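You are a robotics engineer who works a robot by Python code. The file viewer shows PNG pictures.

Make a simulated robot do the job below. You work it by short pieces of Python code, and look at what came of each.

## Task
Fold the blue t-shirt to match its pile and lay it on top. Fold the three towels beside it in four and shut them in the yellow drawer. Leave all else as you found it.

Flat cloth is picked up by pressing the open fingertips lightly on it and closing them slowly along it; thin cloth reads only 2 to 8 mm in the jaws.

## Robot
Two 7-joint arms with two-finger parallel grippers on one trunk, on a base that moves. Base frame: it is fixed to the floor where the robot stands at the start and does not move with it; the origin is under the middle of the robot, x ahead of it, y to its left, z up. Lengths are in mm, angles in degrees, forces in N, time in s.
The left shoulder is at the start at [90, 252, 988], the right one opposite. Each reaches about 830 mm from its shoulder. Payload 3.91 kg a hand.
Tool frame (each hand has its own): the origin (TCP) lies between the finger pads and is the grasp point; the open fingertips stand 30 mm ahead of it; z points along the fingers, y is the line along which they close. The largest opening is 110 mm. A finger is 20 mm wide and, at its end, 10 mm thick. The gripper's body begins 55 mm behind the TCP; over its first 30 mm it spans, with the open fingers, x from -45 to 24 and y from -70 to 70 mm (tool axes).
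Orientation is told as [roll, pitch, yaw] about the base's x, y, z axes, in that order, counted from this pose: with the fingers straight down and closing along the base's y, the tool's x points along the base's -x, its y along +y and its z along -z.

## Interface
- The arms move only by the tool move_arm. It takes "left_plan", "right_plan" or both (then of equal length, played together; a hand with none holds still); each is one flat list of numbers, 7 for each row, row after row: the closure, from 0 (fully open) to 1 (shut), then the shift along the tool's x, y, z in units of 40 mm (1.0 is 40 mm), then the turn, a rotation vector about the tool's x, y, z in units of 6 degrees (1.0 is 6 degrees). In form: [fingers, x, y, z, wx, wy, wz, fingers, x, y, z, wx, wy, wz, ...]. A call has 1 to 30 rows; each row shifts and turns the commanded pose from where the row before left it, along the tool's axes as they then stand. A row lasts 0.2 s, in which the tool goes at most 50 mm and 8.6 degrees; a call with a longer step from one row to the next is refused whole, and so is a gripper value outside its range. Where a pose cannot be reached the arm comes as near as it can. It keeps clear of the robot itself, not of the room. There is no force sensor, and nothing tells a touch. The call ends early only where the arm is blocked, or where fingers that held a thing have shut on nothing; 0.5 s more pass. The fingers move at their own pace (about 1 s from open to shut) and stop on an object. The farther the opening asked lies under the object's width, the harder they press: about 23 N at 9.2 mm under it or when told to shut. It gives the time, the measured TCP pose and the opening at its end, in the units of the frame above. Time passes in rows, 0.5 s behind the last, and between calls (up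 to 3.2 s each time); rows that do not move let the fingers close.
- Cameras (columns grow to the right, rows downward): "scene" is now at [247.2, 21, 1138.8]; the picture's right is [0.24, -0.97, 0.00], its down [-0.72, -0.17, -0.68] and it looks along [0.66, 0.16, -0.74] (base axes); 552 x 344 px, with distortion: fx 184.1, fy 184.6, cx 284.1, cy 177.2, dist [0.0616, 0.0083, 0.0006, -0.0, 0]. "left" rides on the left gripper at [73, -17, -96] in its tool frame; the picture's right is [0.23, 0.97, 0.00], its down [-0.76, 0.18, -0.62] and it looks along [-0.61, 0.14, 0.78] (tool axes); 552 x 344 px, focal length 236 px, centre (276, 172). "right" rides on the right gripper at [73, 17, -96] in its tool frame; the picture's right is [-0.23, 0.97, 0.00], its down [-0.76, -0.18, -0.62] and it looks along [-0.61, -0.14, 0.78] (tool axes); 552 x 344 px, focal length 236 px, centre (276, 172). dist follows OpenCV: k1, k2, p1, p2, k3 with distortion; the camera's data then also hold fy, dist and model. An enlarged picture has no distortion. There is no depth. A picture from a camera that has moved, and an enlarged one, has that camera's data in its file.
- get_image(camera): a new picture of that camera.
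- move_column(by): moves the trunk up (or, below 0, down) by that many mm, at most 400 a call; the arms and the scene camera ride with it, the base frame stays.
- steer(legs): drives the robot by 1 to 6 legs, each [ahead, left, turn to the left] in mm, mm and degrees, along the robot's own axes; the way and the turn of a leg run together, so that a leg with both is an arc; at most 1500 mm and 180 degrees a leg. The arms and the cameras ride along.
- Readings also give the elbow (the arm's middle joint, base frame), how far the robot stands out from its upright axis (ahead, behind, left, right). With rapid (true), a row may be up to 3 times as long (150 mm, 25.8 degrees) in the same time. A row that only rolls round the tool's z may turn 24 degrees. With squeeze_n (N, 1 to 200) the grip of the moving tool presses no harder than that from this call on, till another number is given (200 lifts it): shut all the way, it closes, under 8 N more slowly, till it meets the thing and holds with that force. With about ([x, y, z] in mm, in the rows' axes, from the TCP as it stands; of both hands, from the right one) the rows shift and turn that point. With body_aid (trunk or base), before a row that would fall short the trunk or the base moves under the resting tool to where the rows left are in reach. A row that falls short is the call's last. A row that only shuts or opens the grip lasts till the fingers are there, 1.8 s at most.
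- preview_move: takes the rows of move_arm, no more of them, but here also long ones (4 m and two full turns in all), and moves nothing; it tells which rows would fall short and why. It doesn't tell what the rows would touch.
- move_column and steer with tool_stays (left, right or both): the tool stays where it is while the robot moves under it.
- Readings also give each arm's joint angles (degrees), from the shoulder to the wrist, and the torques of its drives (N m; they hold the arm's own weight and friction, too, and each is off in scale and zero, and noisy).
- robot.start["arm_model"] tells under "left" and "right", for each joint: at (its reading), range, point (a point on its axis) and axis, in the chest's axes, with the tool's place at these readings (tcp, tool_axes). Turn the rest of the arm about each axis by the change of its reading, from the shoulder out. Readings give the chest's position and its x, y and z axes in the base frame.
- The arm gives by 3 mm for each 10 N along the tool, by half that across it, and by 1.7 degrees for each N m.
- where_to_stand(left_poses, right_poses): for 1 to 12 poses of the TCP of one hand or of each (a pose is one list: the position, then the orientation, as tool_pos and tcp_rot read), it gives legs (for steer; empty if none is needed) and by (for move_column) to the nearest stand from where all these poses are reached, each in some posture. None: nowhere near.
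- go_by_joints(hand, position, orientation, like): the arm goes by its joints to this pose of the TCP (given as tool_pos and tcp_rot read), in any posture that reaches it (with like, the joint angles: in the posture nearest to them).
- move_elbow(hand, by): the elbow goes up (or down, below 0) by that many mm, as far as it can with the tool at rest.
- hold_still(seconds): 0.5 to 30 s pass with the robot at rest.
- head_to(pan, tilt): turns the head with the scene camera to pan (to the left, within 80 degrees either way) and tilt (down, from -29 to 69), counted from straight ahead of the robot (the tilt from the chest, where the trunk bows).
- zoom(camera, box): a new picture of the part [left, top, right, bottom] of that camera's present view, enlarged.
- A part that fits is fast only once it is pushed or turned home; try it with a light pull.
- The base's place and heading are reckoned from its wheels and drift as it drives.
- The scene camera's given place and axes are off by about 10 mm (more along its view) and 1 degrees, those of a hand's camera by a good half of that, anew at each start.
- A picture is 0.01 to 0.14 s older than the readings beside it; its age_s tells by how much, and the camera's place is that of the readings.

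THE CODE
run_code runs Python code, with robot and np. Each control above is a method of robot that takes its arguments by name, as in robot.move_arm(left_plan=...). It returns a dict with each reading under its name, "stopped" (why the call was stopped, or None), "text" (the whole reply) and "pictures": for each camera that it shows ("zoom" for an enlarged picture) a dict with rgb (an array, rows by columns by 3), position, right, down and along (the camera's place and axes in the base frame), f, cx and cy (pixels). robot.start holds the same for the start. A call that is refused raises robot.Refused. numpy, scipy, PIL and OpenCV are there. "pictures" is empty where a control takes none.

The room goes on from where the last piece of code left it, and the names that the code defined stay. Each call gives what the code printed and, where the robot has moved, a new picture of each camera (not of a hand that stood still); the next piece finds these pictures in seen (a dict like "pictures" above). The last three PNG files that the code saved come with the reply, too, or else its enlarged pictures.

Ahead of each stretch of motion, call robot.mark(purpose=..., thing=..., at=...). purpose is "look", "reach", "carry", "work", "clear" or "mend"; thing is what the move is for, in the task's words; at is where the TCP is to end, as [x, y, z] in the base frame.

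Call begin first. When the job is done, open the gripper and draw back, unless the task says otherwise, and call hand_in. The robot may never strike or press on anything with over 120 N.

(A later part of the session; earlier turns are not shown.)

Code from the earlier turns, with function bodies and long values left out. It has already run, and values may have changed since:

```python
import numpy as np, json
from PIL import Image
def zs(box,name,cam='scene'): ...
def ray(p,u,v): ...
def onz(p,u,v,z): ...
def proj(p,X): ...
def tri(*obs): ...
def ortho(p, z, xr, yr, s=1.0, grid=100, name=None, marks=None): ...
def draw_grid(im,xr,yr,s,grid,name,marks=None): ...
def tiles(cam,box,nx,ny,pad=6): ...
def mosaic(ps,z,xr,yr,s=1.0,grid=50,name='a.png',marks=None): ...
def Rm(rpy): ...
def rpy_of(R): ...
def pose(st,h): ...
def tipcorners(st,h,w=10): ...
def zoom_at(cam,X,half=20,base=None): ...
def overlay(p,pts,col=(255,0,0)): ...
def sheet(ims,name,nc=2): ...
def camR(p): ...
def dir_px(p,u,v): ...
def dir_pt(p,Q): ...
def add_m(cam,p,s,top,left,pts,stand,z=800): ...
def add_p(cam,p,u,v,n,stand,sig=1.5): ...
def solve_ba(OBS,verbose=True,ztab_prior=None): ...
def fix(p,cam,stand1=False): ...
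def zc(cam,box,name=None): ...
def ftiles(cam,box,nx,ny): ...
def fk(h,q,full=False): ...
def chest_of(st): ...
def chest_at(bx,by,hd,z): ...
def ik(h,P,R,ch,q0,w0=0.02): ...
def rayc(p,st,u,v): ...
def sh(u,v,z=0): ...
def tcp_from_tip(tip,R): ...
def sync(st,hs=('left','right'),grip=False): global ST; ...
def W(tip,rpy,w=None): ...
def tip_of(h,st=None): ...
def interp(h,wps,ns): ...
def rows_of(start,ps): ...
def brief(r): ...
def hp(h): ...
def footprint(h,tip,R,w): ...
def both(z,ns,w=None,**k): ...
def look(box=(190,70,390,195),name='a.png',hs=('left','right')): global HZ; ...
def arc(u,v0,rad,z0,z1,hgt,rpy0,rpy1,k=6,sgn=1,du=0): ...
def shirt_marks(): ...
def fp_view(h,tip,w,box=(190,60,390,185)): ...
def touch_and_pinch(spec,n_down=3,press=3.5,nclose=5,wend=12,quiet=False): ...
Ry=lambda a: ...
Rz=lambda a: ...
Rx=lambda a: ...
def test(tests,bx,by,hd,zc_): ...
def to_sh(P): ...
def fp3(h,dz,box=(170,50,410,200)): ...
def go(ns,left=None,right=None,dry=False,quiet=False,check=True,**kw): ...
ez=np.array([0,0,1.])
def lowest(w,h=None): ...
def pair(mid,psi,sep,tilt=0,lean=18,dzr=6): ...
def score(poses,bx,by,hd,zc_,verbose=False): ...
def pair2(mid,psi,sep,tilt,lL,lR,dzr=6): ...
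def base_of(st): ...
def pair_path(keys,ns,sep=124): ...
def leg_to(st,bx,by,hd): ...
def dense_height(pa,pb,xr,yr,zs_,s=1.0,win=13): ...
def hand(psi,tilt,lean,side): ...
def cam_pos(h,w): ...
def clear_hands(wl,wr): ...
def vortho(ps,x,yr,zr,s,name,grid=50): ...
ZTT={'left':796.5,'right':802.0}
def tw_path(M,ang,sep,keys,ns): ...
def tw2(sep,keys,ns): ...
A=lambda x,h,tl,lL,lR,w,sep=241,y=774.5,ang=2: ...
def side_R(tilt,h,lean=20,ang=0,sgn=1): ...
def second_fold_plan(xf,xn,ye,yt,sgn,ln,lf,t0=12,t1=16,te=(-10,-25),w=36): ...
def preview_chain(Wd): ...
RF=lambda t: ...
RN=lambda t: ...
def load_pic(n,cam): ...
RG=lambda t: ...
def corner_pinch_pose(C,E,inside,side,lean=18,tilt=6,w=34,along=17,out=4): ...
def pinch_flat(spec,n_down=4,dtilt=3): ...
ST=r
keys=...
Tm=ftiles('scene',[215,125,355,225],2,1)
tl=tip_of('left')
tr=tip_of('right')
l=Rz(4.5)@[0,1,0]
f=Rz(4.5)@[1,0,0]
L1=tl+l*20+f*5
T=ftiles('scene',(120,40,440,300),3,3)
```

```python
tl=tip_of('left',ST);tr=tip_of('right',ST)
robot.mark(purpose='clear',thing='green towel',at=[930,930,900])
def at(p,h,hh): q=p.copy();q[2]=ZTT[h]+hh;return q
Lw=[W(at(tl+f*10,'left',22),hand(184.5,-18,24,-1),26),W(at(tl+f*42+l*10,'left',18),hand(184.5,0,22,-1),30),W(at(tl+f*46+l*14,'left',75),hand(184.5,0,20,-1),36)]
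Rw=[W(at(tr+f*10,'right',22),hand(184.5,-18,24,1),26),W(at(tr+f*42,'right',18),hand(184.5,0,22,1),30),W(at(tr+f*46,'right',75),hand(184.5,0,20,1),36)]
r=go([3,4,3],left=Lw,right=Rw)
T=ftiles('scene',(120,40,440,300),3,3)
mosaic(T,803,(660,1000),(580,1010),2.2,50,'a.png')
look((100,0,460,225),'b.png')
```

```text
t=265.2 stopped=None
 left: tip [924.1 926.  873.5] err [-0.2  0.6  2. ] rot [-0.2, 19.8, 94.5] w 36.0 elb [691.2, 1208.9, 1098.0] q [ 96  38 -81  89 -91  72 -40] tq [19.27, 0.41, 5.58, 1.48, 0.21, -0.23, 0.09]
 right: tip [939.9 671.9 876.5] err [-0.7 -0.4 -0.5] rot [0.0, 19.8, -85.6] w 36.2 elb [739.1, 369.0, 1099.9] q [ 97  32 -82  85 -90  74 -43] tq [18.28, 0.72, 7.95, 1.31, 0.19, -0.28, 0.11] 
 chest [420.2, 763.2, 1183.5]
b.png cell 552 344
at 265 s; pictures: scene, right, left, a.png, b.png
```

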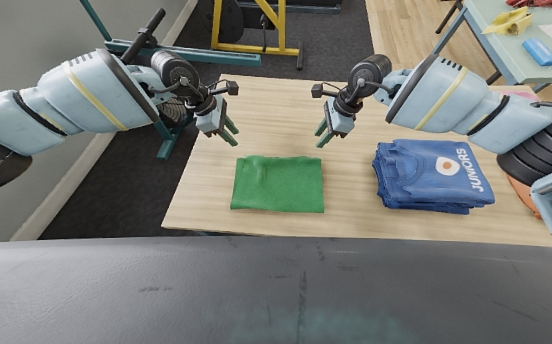

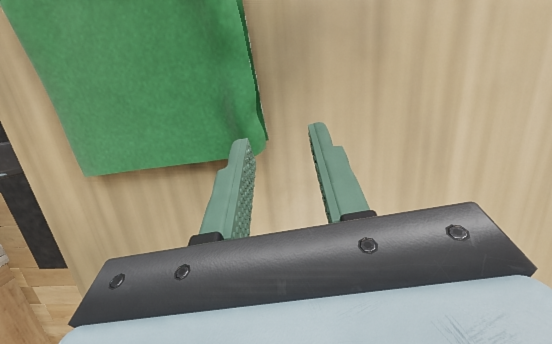

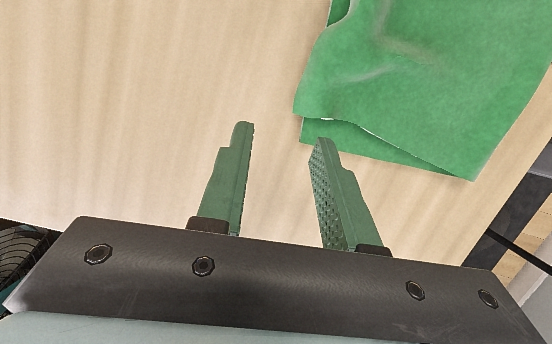

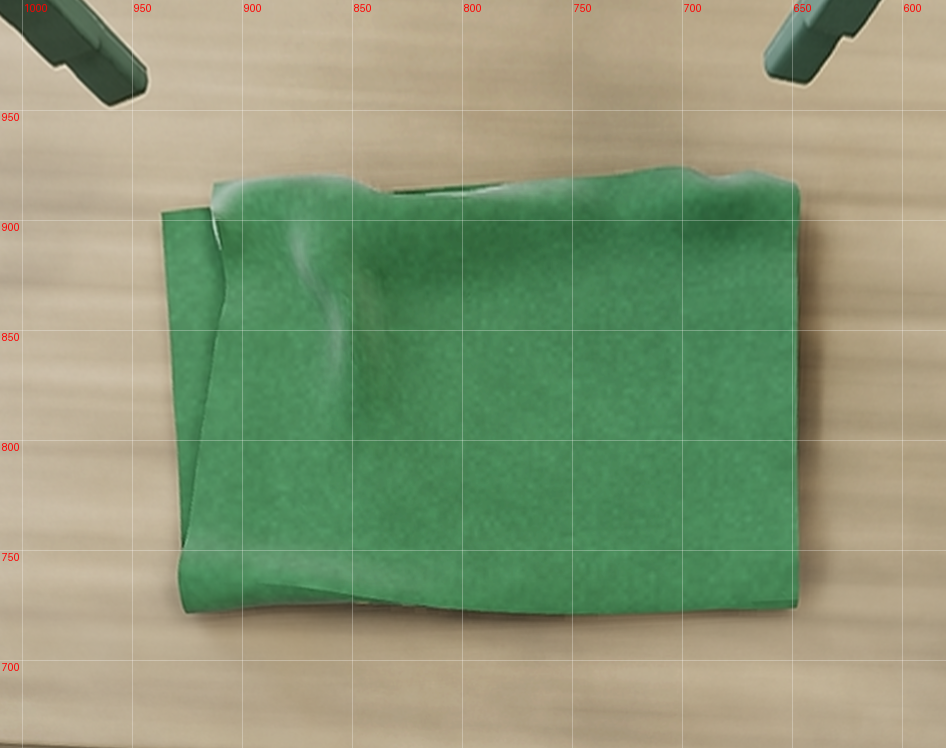

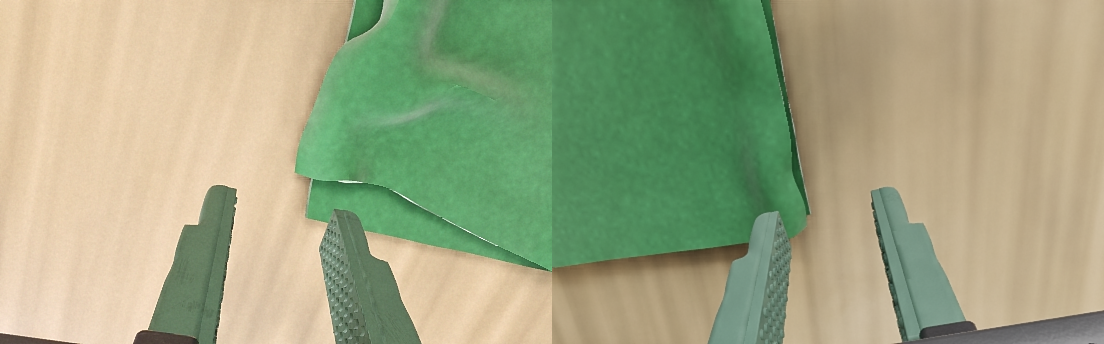

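```python
for ln in (6,10,13):
    P2=second_fold_plan(874,748,932,648,1,ln,8,w=40)
    print(ln,clear_hands(P2['left']['pin'][0],P2['right']['pin'][0]))
    print(preview_chain({h:P2[h]['pre']+P2[h]['pin']+P2[h]['arc']+P2[h]['rel'] for h in P2}))
```

```text
6 [('left cam to other body', 148, 'to wrist axis', 194), ('right cam to other body', 148, 'to wrist axis', 193), ('cam-cam', 267)]
right hand would fall short: row 3 (row 3: the arm would meet the robot's body; short by 7.0 mm and 4.0 degrees; another posture of the arm reaches the last pose; with body_aid the robot looks for a place from which the rows are in reach)
10 [('left cam to other body', 156, 'to wrist axis', 201), ('right cam to other body', 157, 'to wrist axis', 202), ('cam-cam', 275)]
right hand would fall short: row 3 (row 3: the arm would meet the robot's body; short by 7.0 mm and 4.0 degrees; another posture of the arm reaches the last pose; with body_aid the robot looks for a place from which the rows are in reach)
13 [('left cam to other body', 160, 'to wrist axis', 206), ('right cam to other body', 163, 'to wrist axis', 208), ('cam-cam', 281)]
right hand would fall short: row 3 (row 3: the arm would meet the robot's body; short by 8.0 mm and 4.0 degrees; another posture of the arm reaches the last pose; with body_aid the robot looks for a place from which the rows are in reach)
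at 265 s; pictures: scene
```

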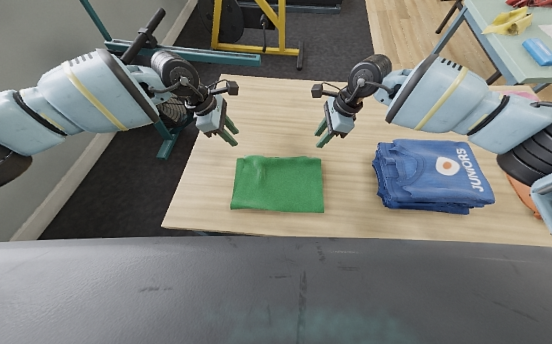

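```python
for t0,t1 in ((12,12),(10,11),(8,10)):
    P2=second_fold_plan(874,748,930,648,1,10,8,t0=t0,t1=t1,w=40)
    print(t0,t1,preview_chain({h:P2[h]['pre']+P2[h]['pin']+P2[h]['arc']+P2[h]['rel'] for h in P2}))
for t0,t1 in ((12,16),(10,11)):
    P2=second_fold_plan(885,748,648,930,-1,10,8,t0=t0,t1=t1,w=40)
    print('mirror',t0,t1,preview_chain({h:P2[h]['pre']+P2[h]['pin']+P2[h]['arc']+P2[h]['rel'] for h in P2}))
```

```text
12 12 every row is in reach
10 11 every row is in reach
8 10 every row is in reach
mirror 12 16 right hand would fall short: row 9, 11, 12 (row 9: the arm would meet the robot's body; short by 5.0 mm and 0.0 degrees; no clear posture reaches the last pose from here; it does with the base 100.0 mm ahead and 0.0 to the left; it does with the tool turned by [15.0, 0.0, 2.0] degrees about the base axes; with body_aid the robot looks for a place from which the rows are in reach)
mirror 10 11 right hand would fall short: row 9, 11, 12 (row 9: the arm would meet the robot's body; short by 6.0 mm and 0.0 degrees; no clear posture reaches the last pose from here; it does with the base 100.0 mm ahead and 0.0 to the left; it does with the tool turned by [15.0, 0.0, 2.0] degrees about the base axes; with body_aid the robot looks for a place from which the rows are in reach)
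at 265 s; pictures: scene
```

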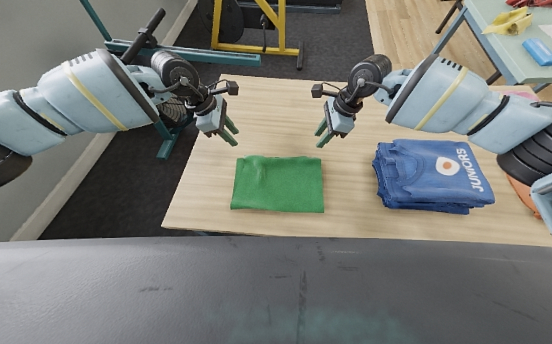

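```python
print(tip_of('left'),tip_of('right'))
Lp=W([874,937-19,ZTT['left']+40],side_R(11,'far',8,2),46)
Rp=W([750,929-16,ZTT['right']+40],side_R(11,'near',10,2),40)
Lm=W([915,930,885],Rm([0,10,140]),42);Rmid=W([800,790,885],Rm([0,5,-42]),38)
P=go([6,6],left=[Lm,Lp],right=[Rmid,Rp],dry=True)
for i in (3,6,8,10,11): print(i,clear_hands(P['left'][i],P['right'][i]),np.linalg.norm(P['left'][i][0]-P['right'][i][0]).round())
```

```text
[924.27 925.39 871.5 ] [940.6  672.28 877.  ]
left max step 16.2 7.8
right max step 36.2 8.1
every row is in reach
3 [('left cam to other body', 137, 'to wrist axis', 211), ('right cam to other body', 105, 'to wrist axis', 178), ('cam-cam', 177)] 206.0
6 [('left cam to other body', 123, 'to wrist axis', 204), ('right cam to other body', 89, 'to wrist axis', 172), ('cam-cam', 230)] 171.0
8 [('left cam to other body', 132, 'to wrist axis', 210), ('right cam to other body', 118, 'to wrist axis', 188), ('cam-cam', 261)] 152.0
10 [('left cam to other body', 153, 'to wrist axis', 207), ('right cam to other body', 153, 'to wrist axis', 199), ('cam-cam', 275)] 134.0
11 [('left cam to other body', 154, 'to wrist axis', 200), ('right cam to other body', 155, 'to wrist axis', 200), ('cam-cam', 273)] 125.0
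at 265 s; pictures: scene
```

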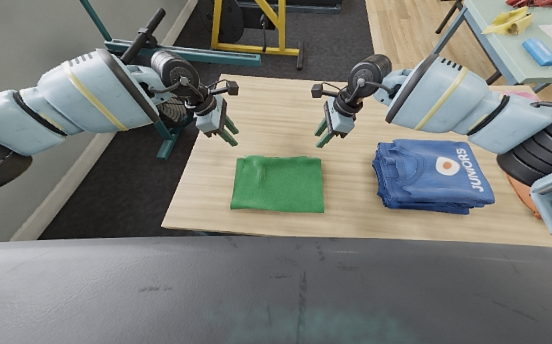

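```python
robot.mark(purpose='reach',thing='green towel',at=[874,920,830])
r=go([6,6],left=[Lm,Lp],right=[Rmid,Rp])
sheet([fp3('left',36,(150,20,430,195)),fp3('right',36,(150,20,430,195))],'a.png')
```

```text
t=268.1 stopped=None
 left: tip [872.9 918.5 837.4] err [-1.1  0.5  0.9] rot [10.9, 7.7, -176.3] w 45.0 elb [677.9, 1218.0, 1077.0] q [  91   40  -84  106 -110   74   67] tq [18.05, 0.94, 5.47, 1.67, 0.03, -0.1, 0.07]
 right: tip [748.8 912.5 841.6] err [-1.2 -0.5 -0.4] rot [-11.5, -9.8, 4.1] w 39.2 elb [745.2, 654.2, 1118.0] q [ 104  -18 -103   81 -105   92  -80] tq [13.97, -1.3, 7.94, 0.95, -0.24, 0.06, 0.15] 
 chest [420.6, 763.2, 1181.9]
a.png cell 552 344
at 268 s; pictures: scene, right, left, a.png
```

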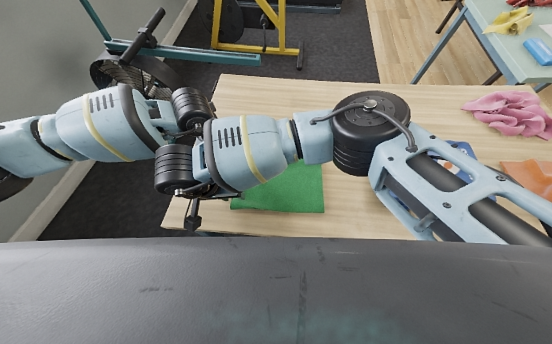

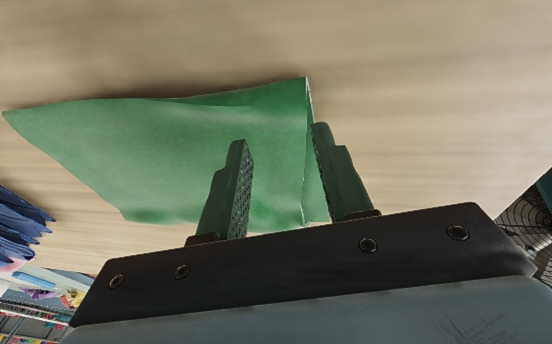

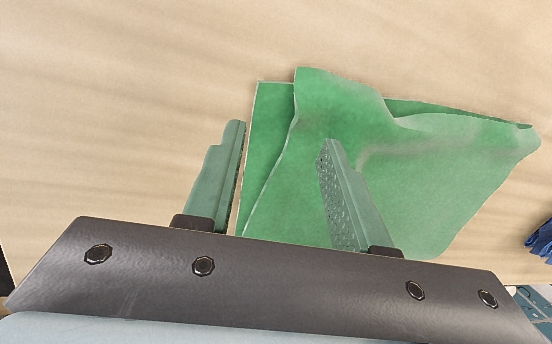

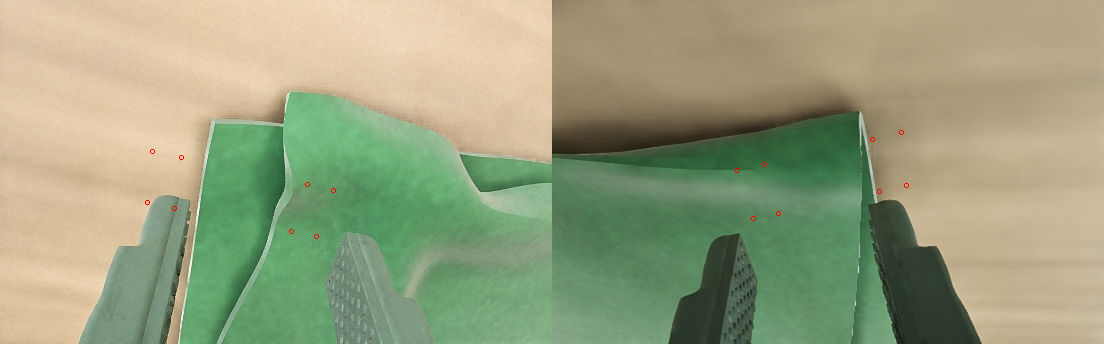

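```python
robot.mark(purpose='reach',thing='green towel',at=[874,916,828])
RL=lambda t:side_R(t,'far',8,2);RR=lambda t:side_R(t,'near',10,2)
r=go([3,1],left=[W([875,912,806],RL(8),50),W([875,912,798],RL(8))],right=[W([749,915.5,812],RR(11),40),W([749,915.5,804],RR(11))])
look((170,60,400,203),'a.png')
```

```text
t=269.3 stopped=None
 left: tip [874.1 912.2 802. ] err [-0.9  0.2  4. ] rot [7.5, 8.2, -176.8] w 51.0 elb [684.1, 1200.9, 1063.1] q [  89   37  -87  102 -116   73   68] tq [15.83, 0.57, 4.19, 2.09, 0.11, -0.06, 0.11]
 right: tip [747.5 915.7 810.2] err [-1.5  0.2  6.2] rot [-10.8, -9.9, 3.8] w 38.0 elb [734.9, 652.9, 1082.0] q [  96  -18 -102   78 -112   92  -82] tq [7.83, -3.05, 3.05, 0.23, 0.21, -0.81, 0.08] 
 chest [419.1, 762.6, 1183.7]
a.png cell 552 344
at 269 s; pictures: scene, right, left, a.png
```

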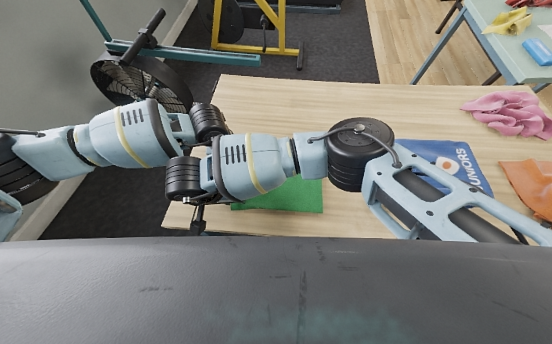

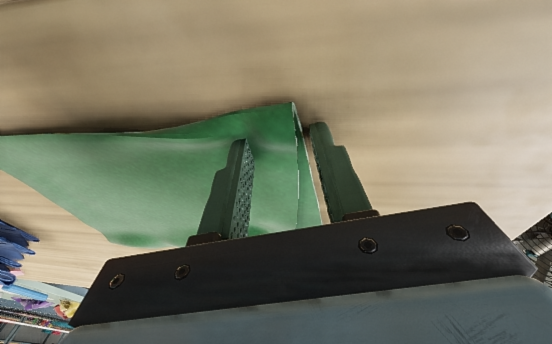

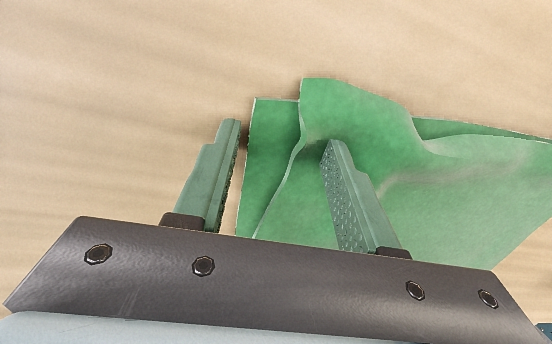

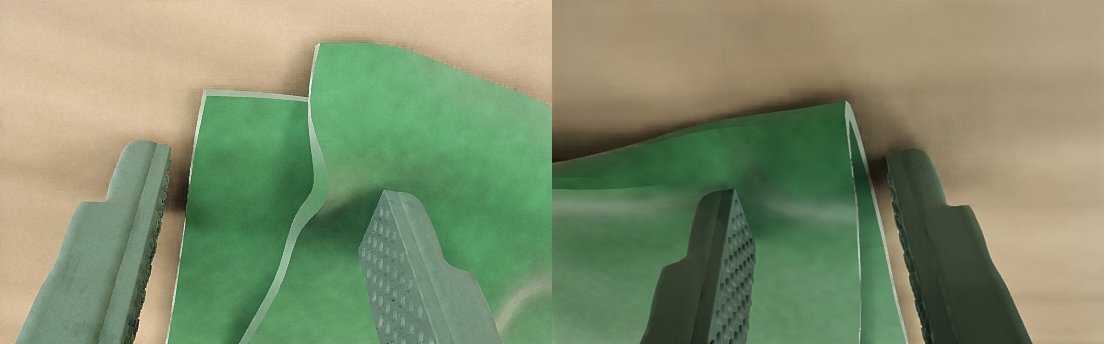

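```python
print(tip_of('left'), tip_of('right'))
r=go([3,4,1,1],left=[W([875,903.5,798],RL(12),32),W([875,912,798],RL(17),10),W([875,913,798],RL(17),0),None],
  right=[W([749,910,805],RR(12),26),W([749,904,805],RR(12),10),W([749,902,805],RR(12),0),None])
look((170,60,400,203),'a.png')
```

```text
[875. 912. 798.] [749.  915.5 804. ]
t=271.2 stopped=None
 left: tip [873.1 911.1 801.5] err [-1.9 -1.9  3.5] rot [17.2, 7.6, -175.6] w 7.8 elb [663.1, 1221.9, 1055.9] q [  86   42  -83  103 -111   65   62] tq [15.68, 3.78, 4.6, -0.06, -0.57, 0.07, 0.0]
 right: tip [747.4 903.9 808.8] err [-1.6  1.9  3.8] rot [-12.3, -9.9, 4.4] w 7.2 elb [738.9, 647.1, 1083.1] q [  96  -17 -103   80 -112   93  -82] tq [10.5, -1.99, 4.17, 1.27, 0.38, 0.02, 0.13] 
 chest [419.3, 763.0, 1183.5]
a.png cell 552 344
at 271 s; pictures: scene, right, left, a.png
```

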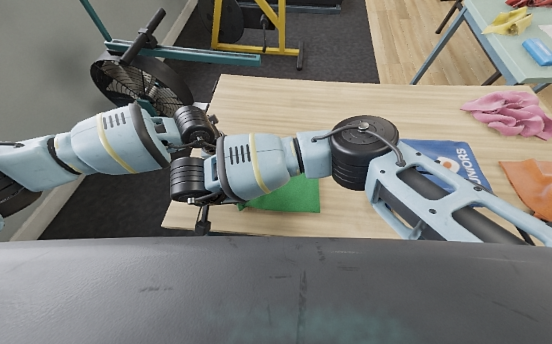

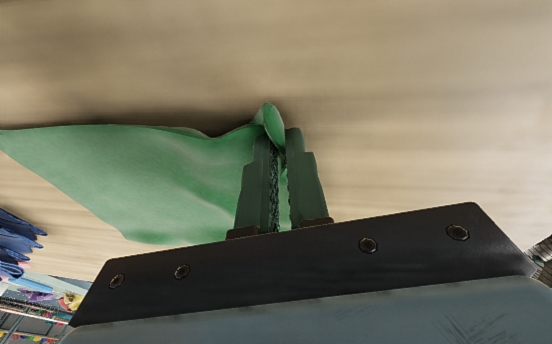

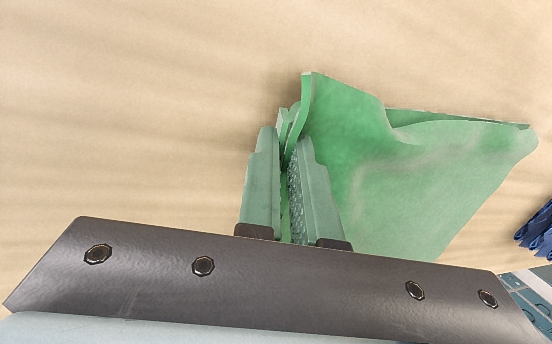

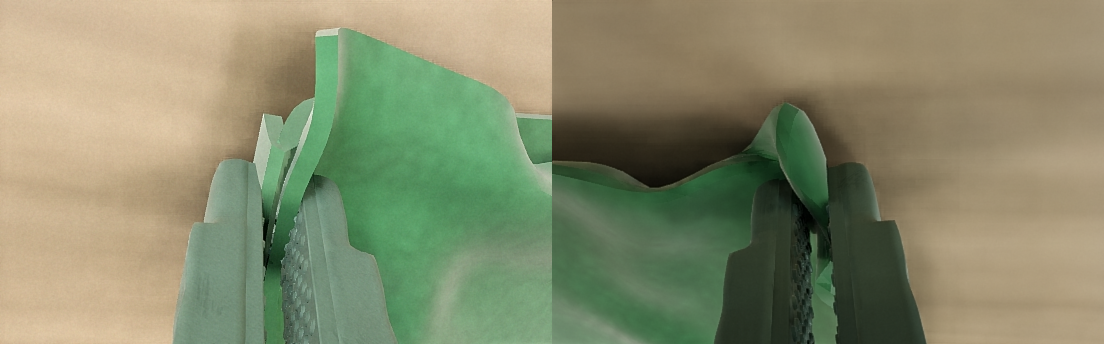

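```python
T=ftiles('scene',(200,130,360,230),2,2)
mosaic(T,803,(660,1000),(580,1010),2.0,50,'a.png')
p=hp('left');q=hp('right')
print([onz(p,*uv,803).round() for uv in ((530,125),(435,258))],[onz(q,*uv,803).round() for uv in ((0,130),(125,240))])
```

```text
[array([914., 681., 803.]), array([722., 636., 803.])] [array([727., 668., 803.]), array([946., 616., 803.])]
at 271 s; pictures: a.png
```

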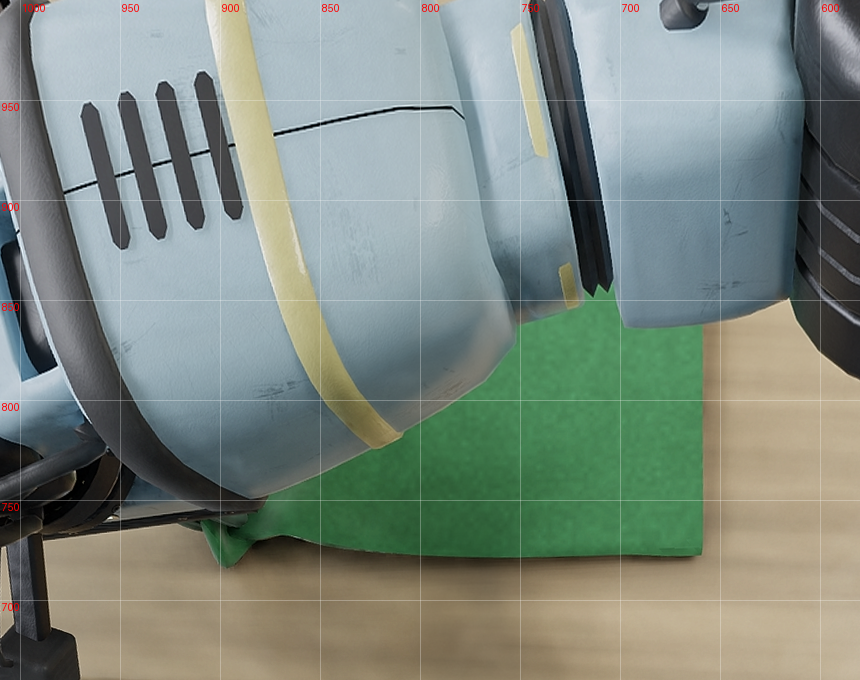

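```python
robot.mark(purpose='work',thing='green towel',at=[874,685,850])
def arc_wps(h,Rf,x,y1,y2,t1,tend,hend=22,k=.78):
    c=(y1+y2)/2;rad=(y1-y2)/2;z=ZTT[h]
    return [W([x,c+rad*np.cos(a),z+6+(hend-6)*a/np.pi+k*abs(rad)*np.sin(a)],Rf(t1+(tend-t1)*a/np.pi)) for a in np.linspace(0,np.pi,7)[1:]]
RL0=lambda t:side_R(t,'far',8,0);RR0=lambda t:side_R(t,'near',10,0)
r=go([2]*6,left=arc_wps('left',RL0,874,911,690,17,-12),right=arc_wps('right',RR0,749,904,688,12,-25))
look((130,30,430,217),'a.png')
```

```text
t=274.3 stopped=None
 left: tip [872.2 689.  820.3] err [-1.8 -1.   1.8] rot [-12.0, 7.8, 178.2] w 7.2 elb [740.0, 931.0, 1083.9] q [  97  -12  -95   65 -114   92   76] tq [18.84, -1.84, 3.8, -0.4, -0.72, -0.12, 0.02]
 right: tip [749.3 686.4 825. ] err [ 0.3 -1.6  1. ] rot [25.5, -9.5, -4.4] w 5.2 elb [673.9, 291.1, 1066.8] q [  87   48  -95  132 -130   59  -86] tq [8.81, 0.59, 4.82, 4.92, 0.51, -0.47, 0.16] 
 chest [420.1, 763.4, 1182.8]
a.png cell 552 344
at 274 s; pictures: scene, right, left, a.png
```

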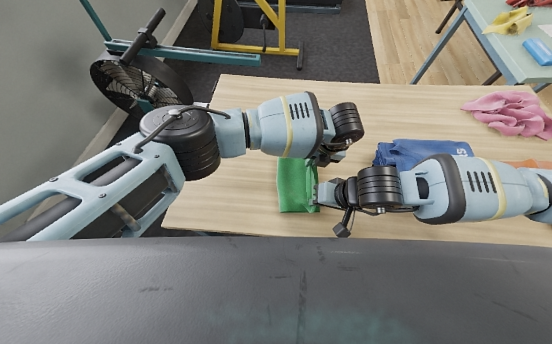

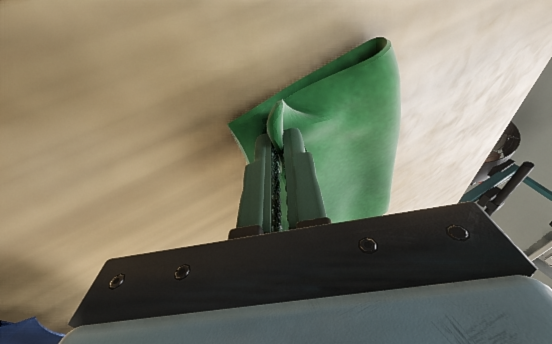

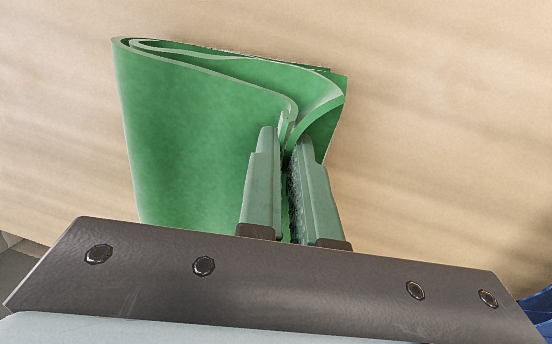

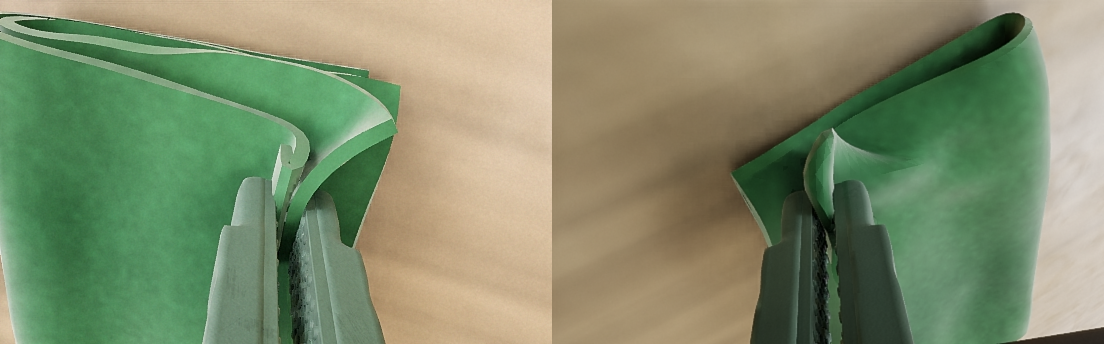

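```python
robot.mark(purpose='clear',thing='green towel',at=[874,660,910])
zl,zr=ZTT['left'],ZTT['right']
Lw=[W([874,680,zl+26],RL0(-6),28),W([874,650,zl+23],RL0(8),32),W([876,650,zl+85],RL0(8),36)]
Rw=[W([749,678,zr+26],RR0(-15),28),W([749,646,zr+23],RR0(0),32),W([747,640,zr+85],RR0(0),36)]
r=go([3,4,3],left=Lw,right=Rw)
look((100,0,460,225),'a.png')
```

```text
t=277.0 stopped=None
 left: tip [875.  649.9 882.1] err [-1.  -0.1  0.6] rot [7.9, 8.1, -179.2] w 36.2 elb [751.1, 974.2, 1094.1] q [  98   -4  -85   77 -112   83   78] tq [19.84, -2.35, 5.13, 1.84, -0.03, -0.11, -0.01]
 right: tip [746.3 639.5 886. ] err [-0.7 -0.5 -1. ] rot [0.0, -9.8, -0.1] w 34.5 elb [723.2, 332.0, 1115.1] q [ 100   40  -93  135 -114   91  -82] tq [12.14, -0.36, 6.54, 1.76, -0.22, -0.08, 0.17] 
 chest [420.4, 763.1, 1182.7]
a.png cell 552 344
at 277 s; pictures: scene, right, left, a.png
```

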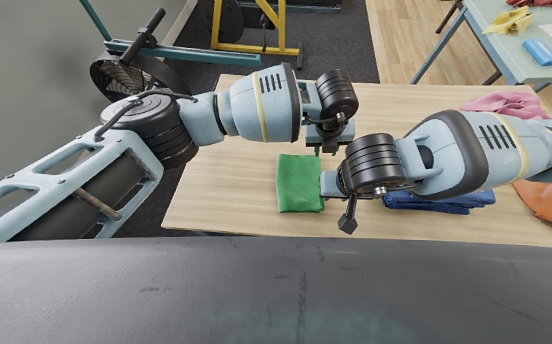

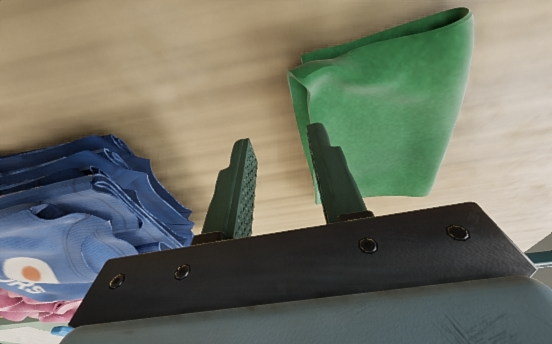

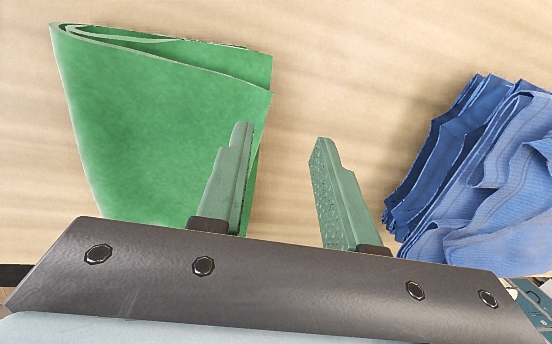

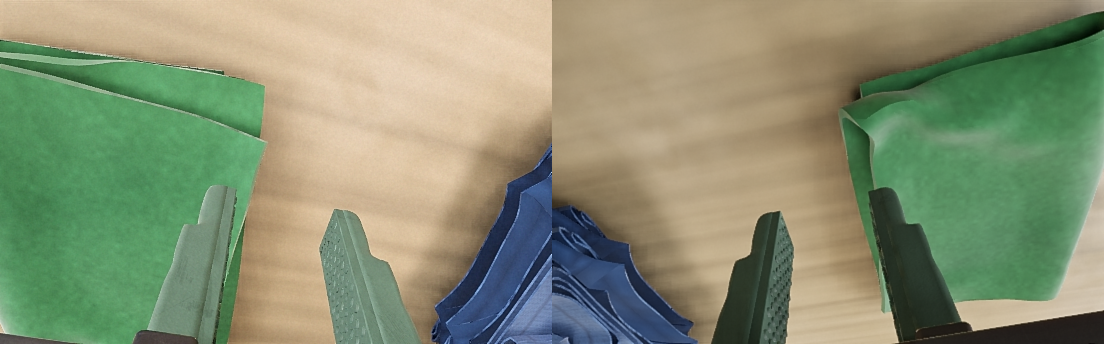

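```python
T=ftiles('scene',(250,130,350,230),1,1)
mosaic(T,815,(680,960),(600,850),2.5,50,'a.png')
CL=[933,84,0];CR=[900,-165,0];ins=[800,-30,0]
pl=corner_pinch_pose(CL,CR,ins,0);pr=corner_pinch_pose(CR,CL,ins,0)
print(pl[0],rpy_of(pl[1]),pl[3:],pr[0],rpy_of(pr[1]),pr[3:])
test([('left',pl[0]+[0,0,800],pl[1]),('right',pr[0]+[0,0,800],pr[1])],285,25,-3,1183)
print(robot.start['text'][:1500] if 'text' in robot.start else robot.start.keys())
```

```text
[917.88  68.86   0.  ] [ 6.31 17.9  84.4 ] (np.float64(-7.549421768263273), 1) [ 889.35 -146.44    0.  ] [ -6.31  17.9  -99.49] (np.float64(-7.549421768263273), -1)
-- 285 25 -3 1183
left [918.  69. 800.] err 0.0 0.0 q [ 94.   2. -76.  26. -90.  79. -74.] elb [ 667.  241. 1076.] wrist in chest [643. 143.  74.]
right [ 889. -146.  800.] err 0.0 0.0 q [ 91.  20. -78.  52. -90.  76. -57.] elb [ 622. -332. 1065.] wrist in chest [ 618. -209.   64.]
clock: 0.0
left_tool_pos: [455.4, 283.6, 841.1]
left_tcp_rot: [-0.1, 0.5, 0.0]
left_width: 110.0
left_joint angles: [125.1, 61.4, -80.4, 120.4, -85.8, 97.8, -120.7]
left_joint torques: [14.13, -0.17, 5.14, -0.6, 0.06, 0.02, 0.06]
left_elbow: [276.0, 529.9, 987.8]
right_tool_pos: [556.5, -76.4, 909.2]
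right_tcp_rot: [-0.1, -0.4, -0.3]
right_width: 110.0
right_joint angles: [138.4, 20.8, -87.9, 86.0, -79.6, 97.0, -113.7]
right_joint torques: [17.31, -1.06, 7.96, -1.51, -0.22, -0.16, 0.11]
right_elbow: [404.8, -342.1, 1056.0]
trunk travel left (down, up): [-246.0, 268.0]
robot x, y, heading: [-0.8, -2.2, 0.2]
stands out: [600.0, 320.0, 600.0, 410.0]
chest position: [74.2, 0.1, 999.5]
chest axes: [[0.8048, 0.0, -0.5935], [0.0, 1.0, 0.0], [0.5935, 0.0, 0.8048]]
head pan, tilt: [13.6, 47.5]
at 277 s; pictures: a.png
```

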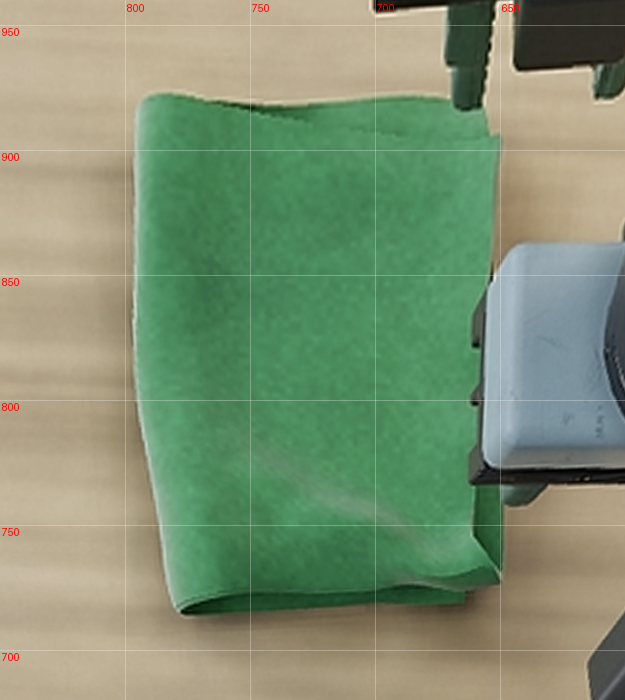

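```python
def rel_to_now(tip,R,bx,by,hd):
    "pose planned for stand (bx,by,hd) expressed for the present stand"
    b,h=base_of(ST);Q=Rz(h-hd);return b+Q@(np.array(tip,float)-[bx,by,0]),Q@R
B=(290,25,-3)
a=rel_to_now([895,85,945],pl[1],*B);b=rel_to_now([870,-150,945],pr[1],*B)
print(a[0],b[0])
robot.mark(purpose='reach',thing='orange towel',at=[895,85,970])
P=go([6,7],left=[W([930,800,930],Rm([5,12,140]),34),W(*a,34)],right=[W([830,650,935],Rm([-3,5,-44]),34),W(*b,34)],dry=True)
for i in (1,3,6,8,10,12): print(i,clear_hands(P['left'][i],P['right'][i]),np.linalg.norm(P['left'][i][0]-P['right'][i][0]).round())
print(leg_to(ST,*B))
```

```text
[980.57 876.94 945.  ] [976.56 640.65 945.  ]
left max step 34.4 7.3
right max step 24.1 7.8
every row is in reach
1 [('left cam to other body', 134, 'to wrist axis', 210), ('right cam to other body', 124, 'to wrist axis', 190), ('cam-cam', 263)] 141.0
3 [('left cam to other body', 125, 'to wrist axis', 207), ('right cam to other body', 92, 'to wrist axis', 175), ('cam-cam', 236)] 162.0
6 [('left cam to other body', 132, 'to wrist axis', 205), ('right cam to other body', 95, 'to wrist axis', 168), ('cam-cam', 185)] 194.0
8 [('left cam to other body', 148, 'to wrist axis', 216), ('right cam to other body', 120, 'to wrist axis', 184), ('cam-cam', 164)] 216.0
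10 [('left cam to other body', 183, 'to wrist axis', 229), ('right cam to other body', 174, 'to wrist axis', 210), ('cam-cam', 160)] 238.0
12 [('left cam to other body', 216, 'to wrist axis', 240), ('right cam to other body', 216, 'to wrist axis', 241), ('cam-cam', 175)] 255.0
[-87.52669424174151, -739.3540530947099, -5.1]
at 277 s; pictures: scene
```

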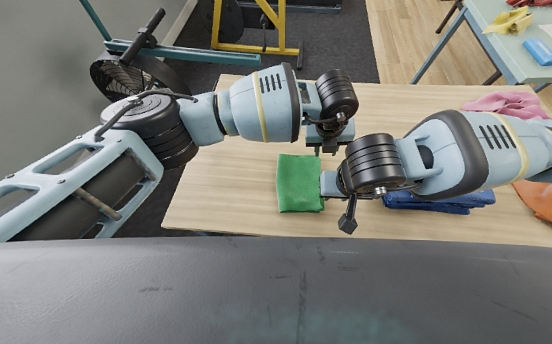

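```python
p0=robot.start['pictures']['scene']
Image.fromarray(p0['rgb']).resize((1104,688),Image.LANCZOS).save('a.png')
```

```text
at 277 s; pictures: a.png
```

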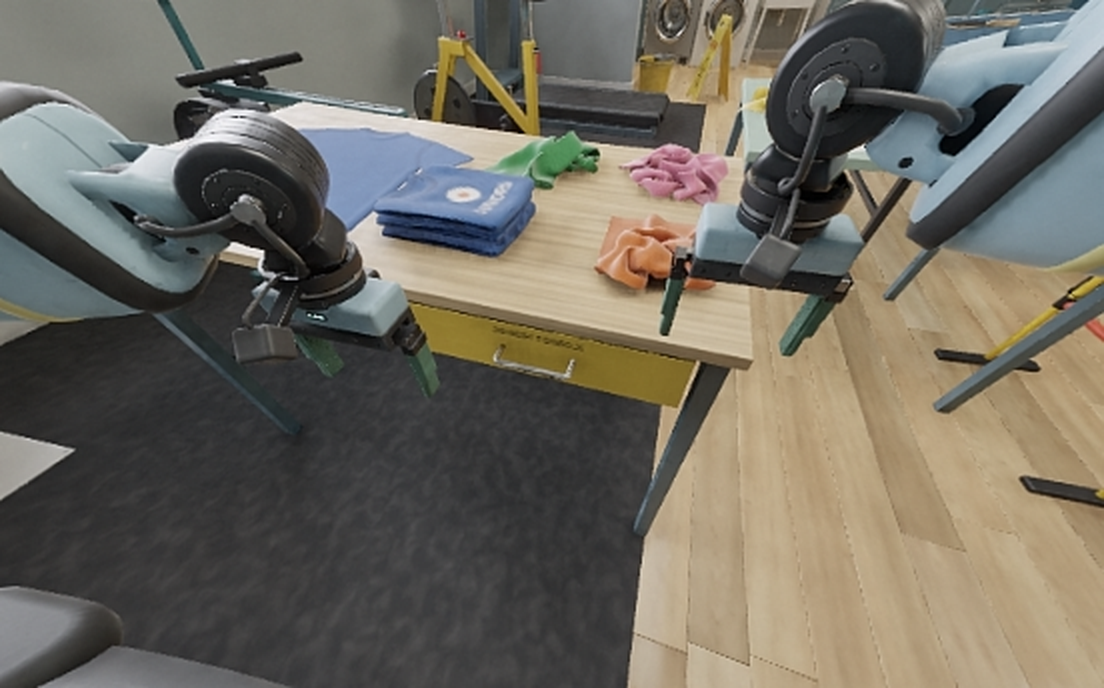

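```python
r=go([6,7],left=[W([930,800,930],Rm([5,12,140]),34),W(*a,34)],right=[W([830,650,935],Rm([-3,5,-44]),34),W(*b,34)],quiet=True)
r=robot.steer(legs=[leg_to(ST,*B)]);sync(r);print(r['stopped'],r['robot x, y, heading']);brief(r)
T=ftiles('scene',(170,60,400,230),3,3)
mosaic(T,805,(590,1330),(-260,300),1.5,50,'a.png')
```

```text
None [299.4, 32.0, -2.5]
t=287.0 stopped=None
 left: tip [901.6  97.8 946.6] err [0. 0. 0.] rot [6.4, 17.7, 84.9] w 33.2 elb [689.0, 350.0, 1131.0] q [104  20 -76  62 -85  90 -52] tq [23.06, -0.02, 4.71, 1.48, 0.32, -0.1, 0.03]
 right: tip [ 878.4 -137.7  943.9] err [0. 0. 0.] rot [-6.3, 17.6, -99.1] w 34.5 elb [634.1, -375.8, 1126.0] q [102  30 -76  73 -85  87 -43] tq [18.9, 0.12, 7.43, 0.52, 0.05, -0.19, 0.09] 
 chest [335.1, 30.2, 1183.0]
at 287 s; pictures: scene, right, left, a.png
```

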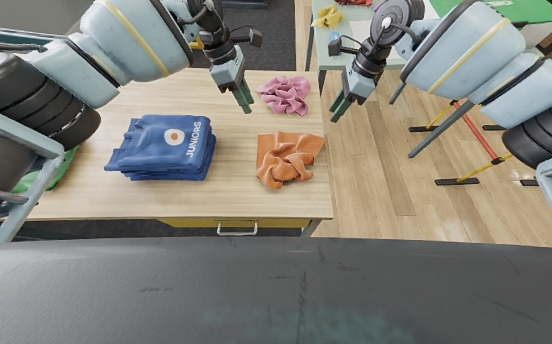

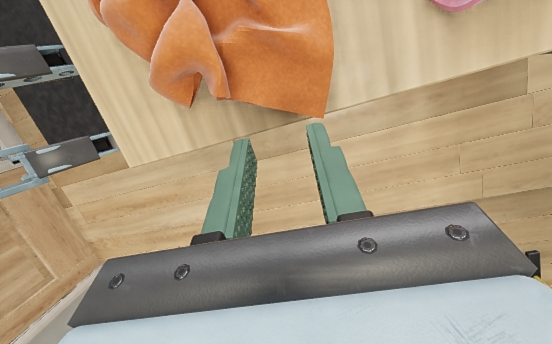

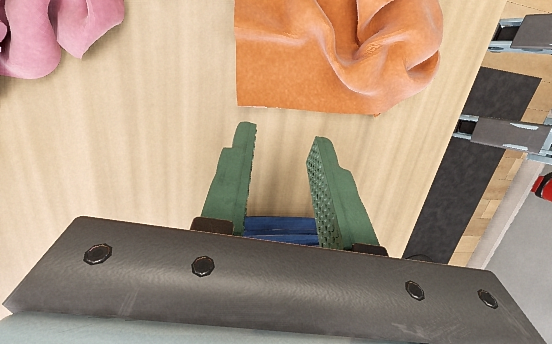

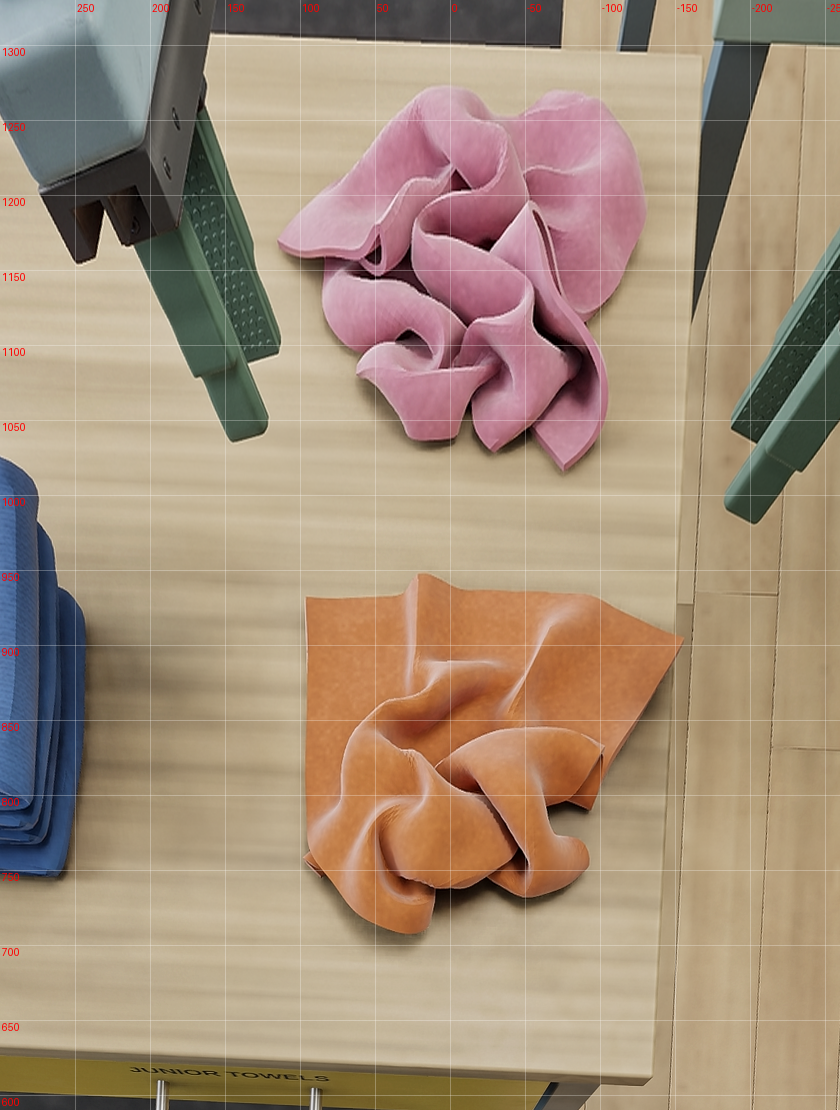

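```python
zl_=zc('left',(180,10,380,135));zr_=zc('right',(200,0,400,125))
sheet([zl_['rgb'],zr_['rgb']],'a.png')
mosaic([hp('left')]+[zl_],802,(820,980),(-20,140),3.5,20,'b.png')
mosaic([hp('right')]+[zr_],802,(820,980),(-190,-30),3.5,20,'c.png')
```

```text
a.png cell 552 344
at 287 s; pictures: a.png, b.png, c.png
```

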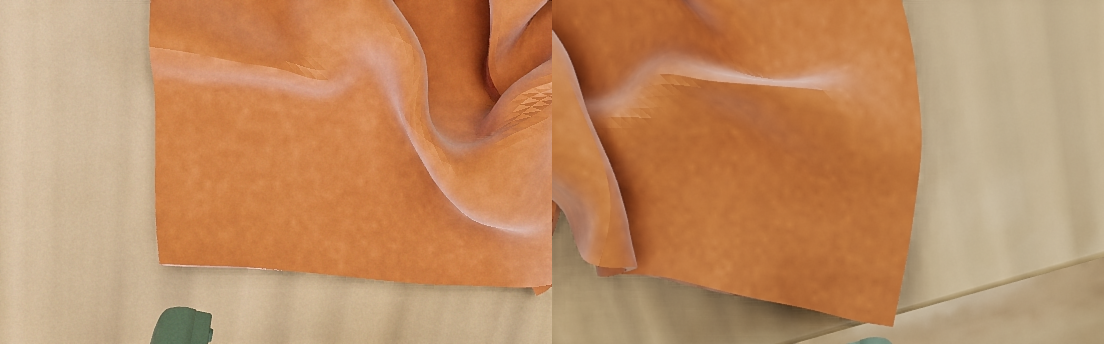

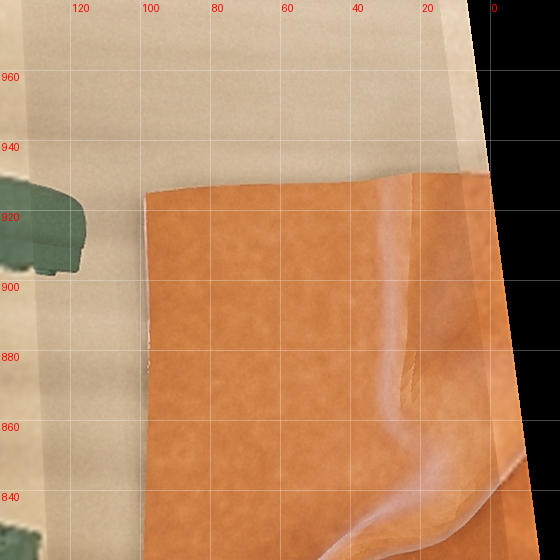

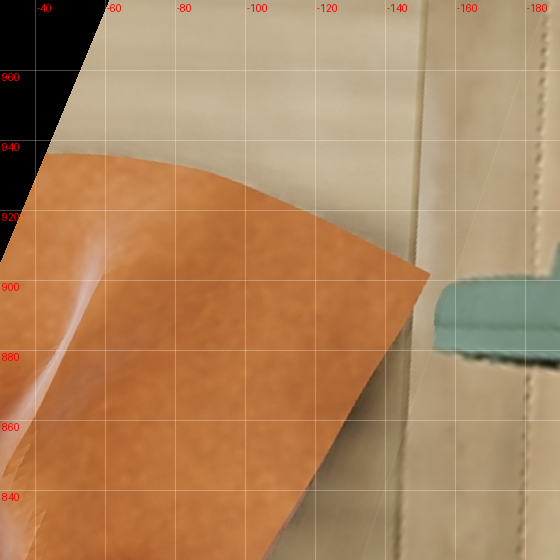

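```python
pl=corner_pinch_pose([925,98.5,0],[929,40,0],[850,0,0],0,along=17);pr=corner_pinch_pose([902,-152.5,0],[927,-100,0],[850,0,0],0,along=19)
print(pl[0],pl[3:],pr[0],pr[3:])
robot.mark(purpose='reach',thing='orange towel',at=[912,88,830])
r=go([5],left=[W(pl[0]+ez*(ZTT['left']+36),pl[1],34)],right=[W(pr[0]+ez*(ZTT['right']+36),pr[1],34)])
sheet([fp3('left',33),fp3('right',33)],'a.png')
```

```text
[913.19  80.65   0.  ] (np.float64(3.9115718125286625), 1) [ 898.43 -129.76    0.  ] (np.float64(-25.463345061871614), -1)
t=288.4 stopped=None
 left: tip [912.6  80.7 832.2] err [-0.6  0.  -0.3] rot [6.3, 17.6, 95.8] w 33.2 elb [680.9, 326.9, 1077.2] q [ 94  16 -79  55 -91  77 -47] tq [23.01, -0.44, 4.27, 1.9, 0.32, -0.05, 0.08]
 right: tip [ 897.7 -129.8  837.9] err [-0.7 -0.  -0.1] rot [-6.5, 17.9, -117.3] w 34.5 elb [627.9, -363.0, 1077.2] q [ 93  27 -78  68 -93  73 -29] tq [19.22, 0.67, 7.6, 1.95, 0.05, -0.43, 0.1] 
 chest [334.8, 29.9, 1183.1]
a.png cell 552 344
at 288 s; pictures: scene, right, left, a.png
```

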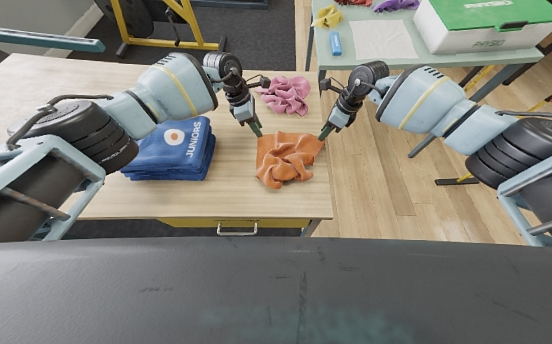

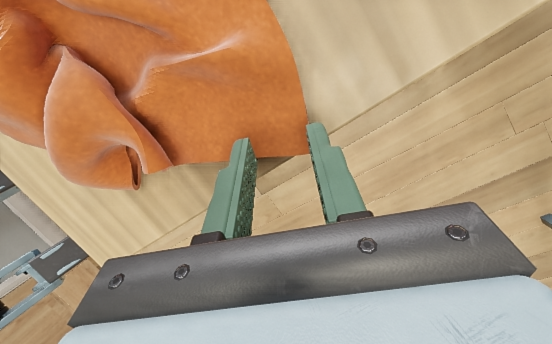

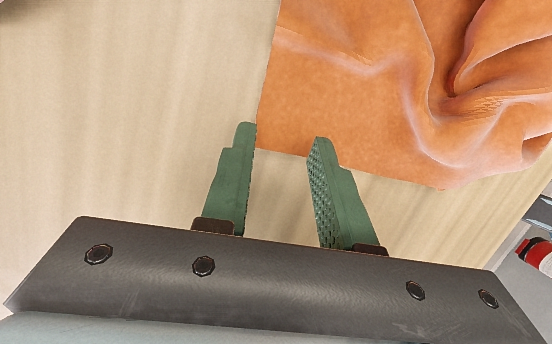

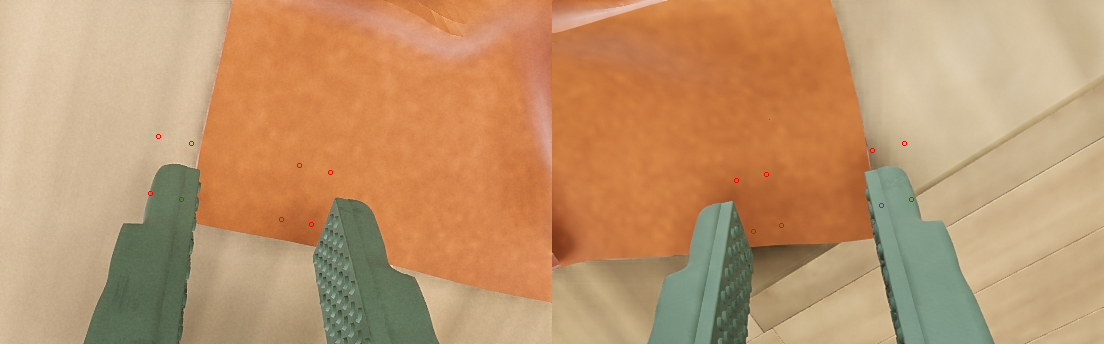

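```python
tr_=pr[0]+pr[2]*1.5+np.array([.43,.9,0])*1.5
r=pinch_flat({'left':(pl[0],pl[3],6,18,pl[4],34),'right':(tr_,pr[3],6,18,pr[4],34)},n_down=3)
look((170,60,400,203),'a.png')
```

```text
press {'left': np.float64(2.4), 'right': np.float64(4.5)} {'left': array([913.1,  80.6, 800.3]), 'right': array([ 900.6, -129.2,  807.8])}
t=291.1 stopped=None
 left: tip [900.5  78.6 800.3] err [ 2.3 -1.   5.5] rot [8.8, 18.1, 96.5] w 7.8 elb [676.0, 319.8, 1061.0] q [ 92  14 -79  52 -90  76 -49] tq [14.7, -0.49, 1.47, 1.95, 0.12, 0.46, 0.09]
 right: tip [ 887.9 -123.6  807.5] err [ 1.  -1.   5.1] rot [-9.0, 18.2, -118.3] w 5.8 elb [625.0, -356.0, 1059.9] q [ 90  26 -78  66 -92  71 -31] tq [12.75, 0.55, 3.86, 1.55, -0.02, 0.44, 0.15] 
 chest [333.8, 30.0, 1183.1]
a.png cell 552 344
at 291 s; pictures: scene, right, left, a.png
```

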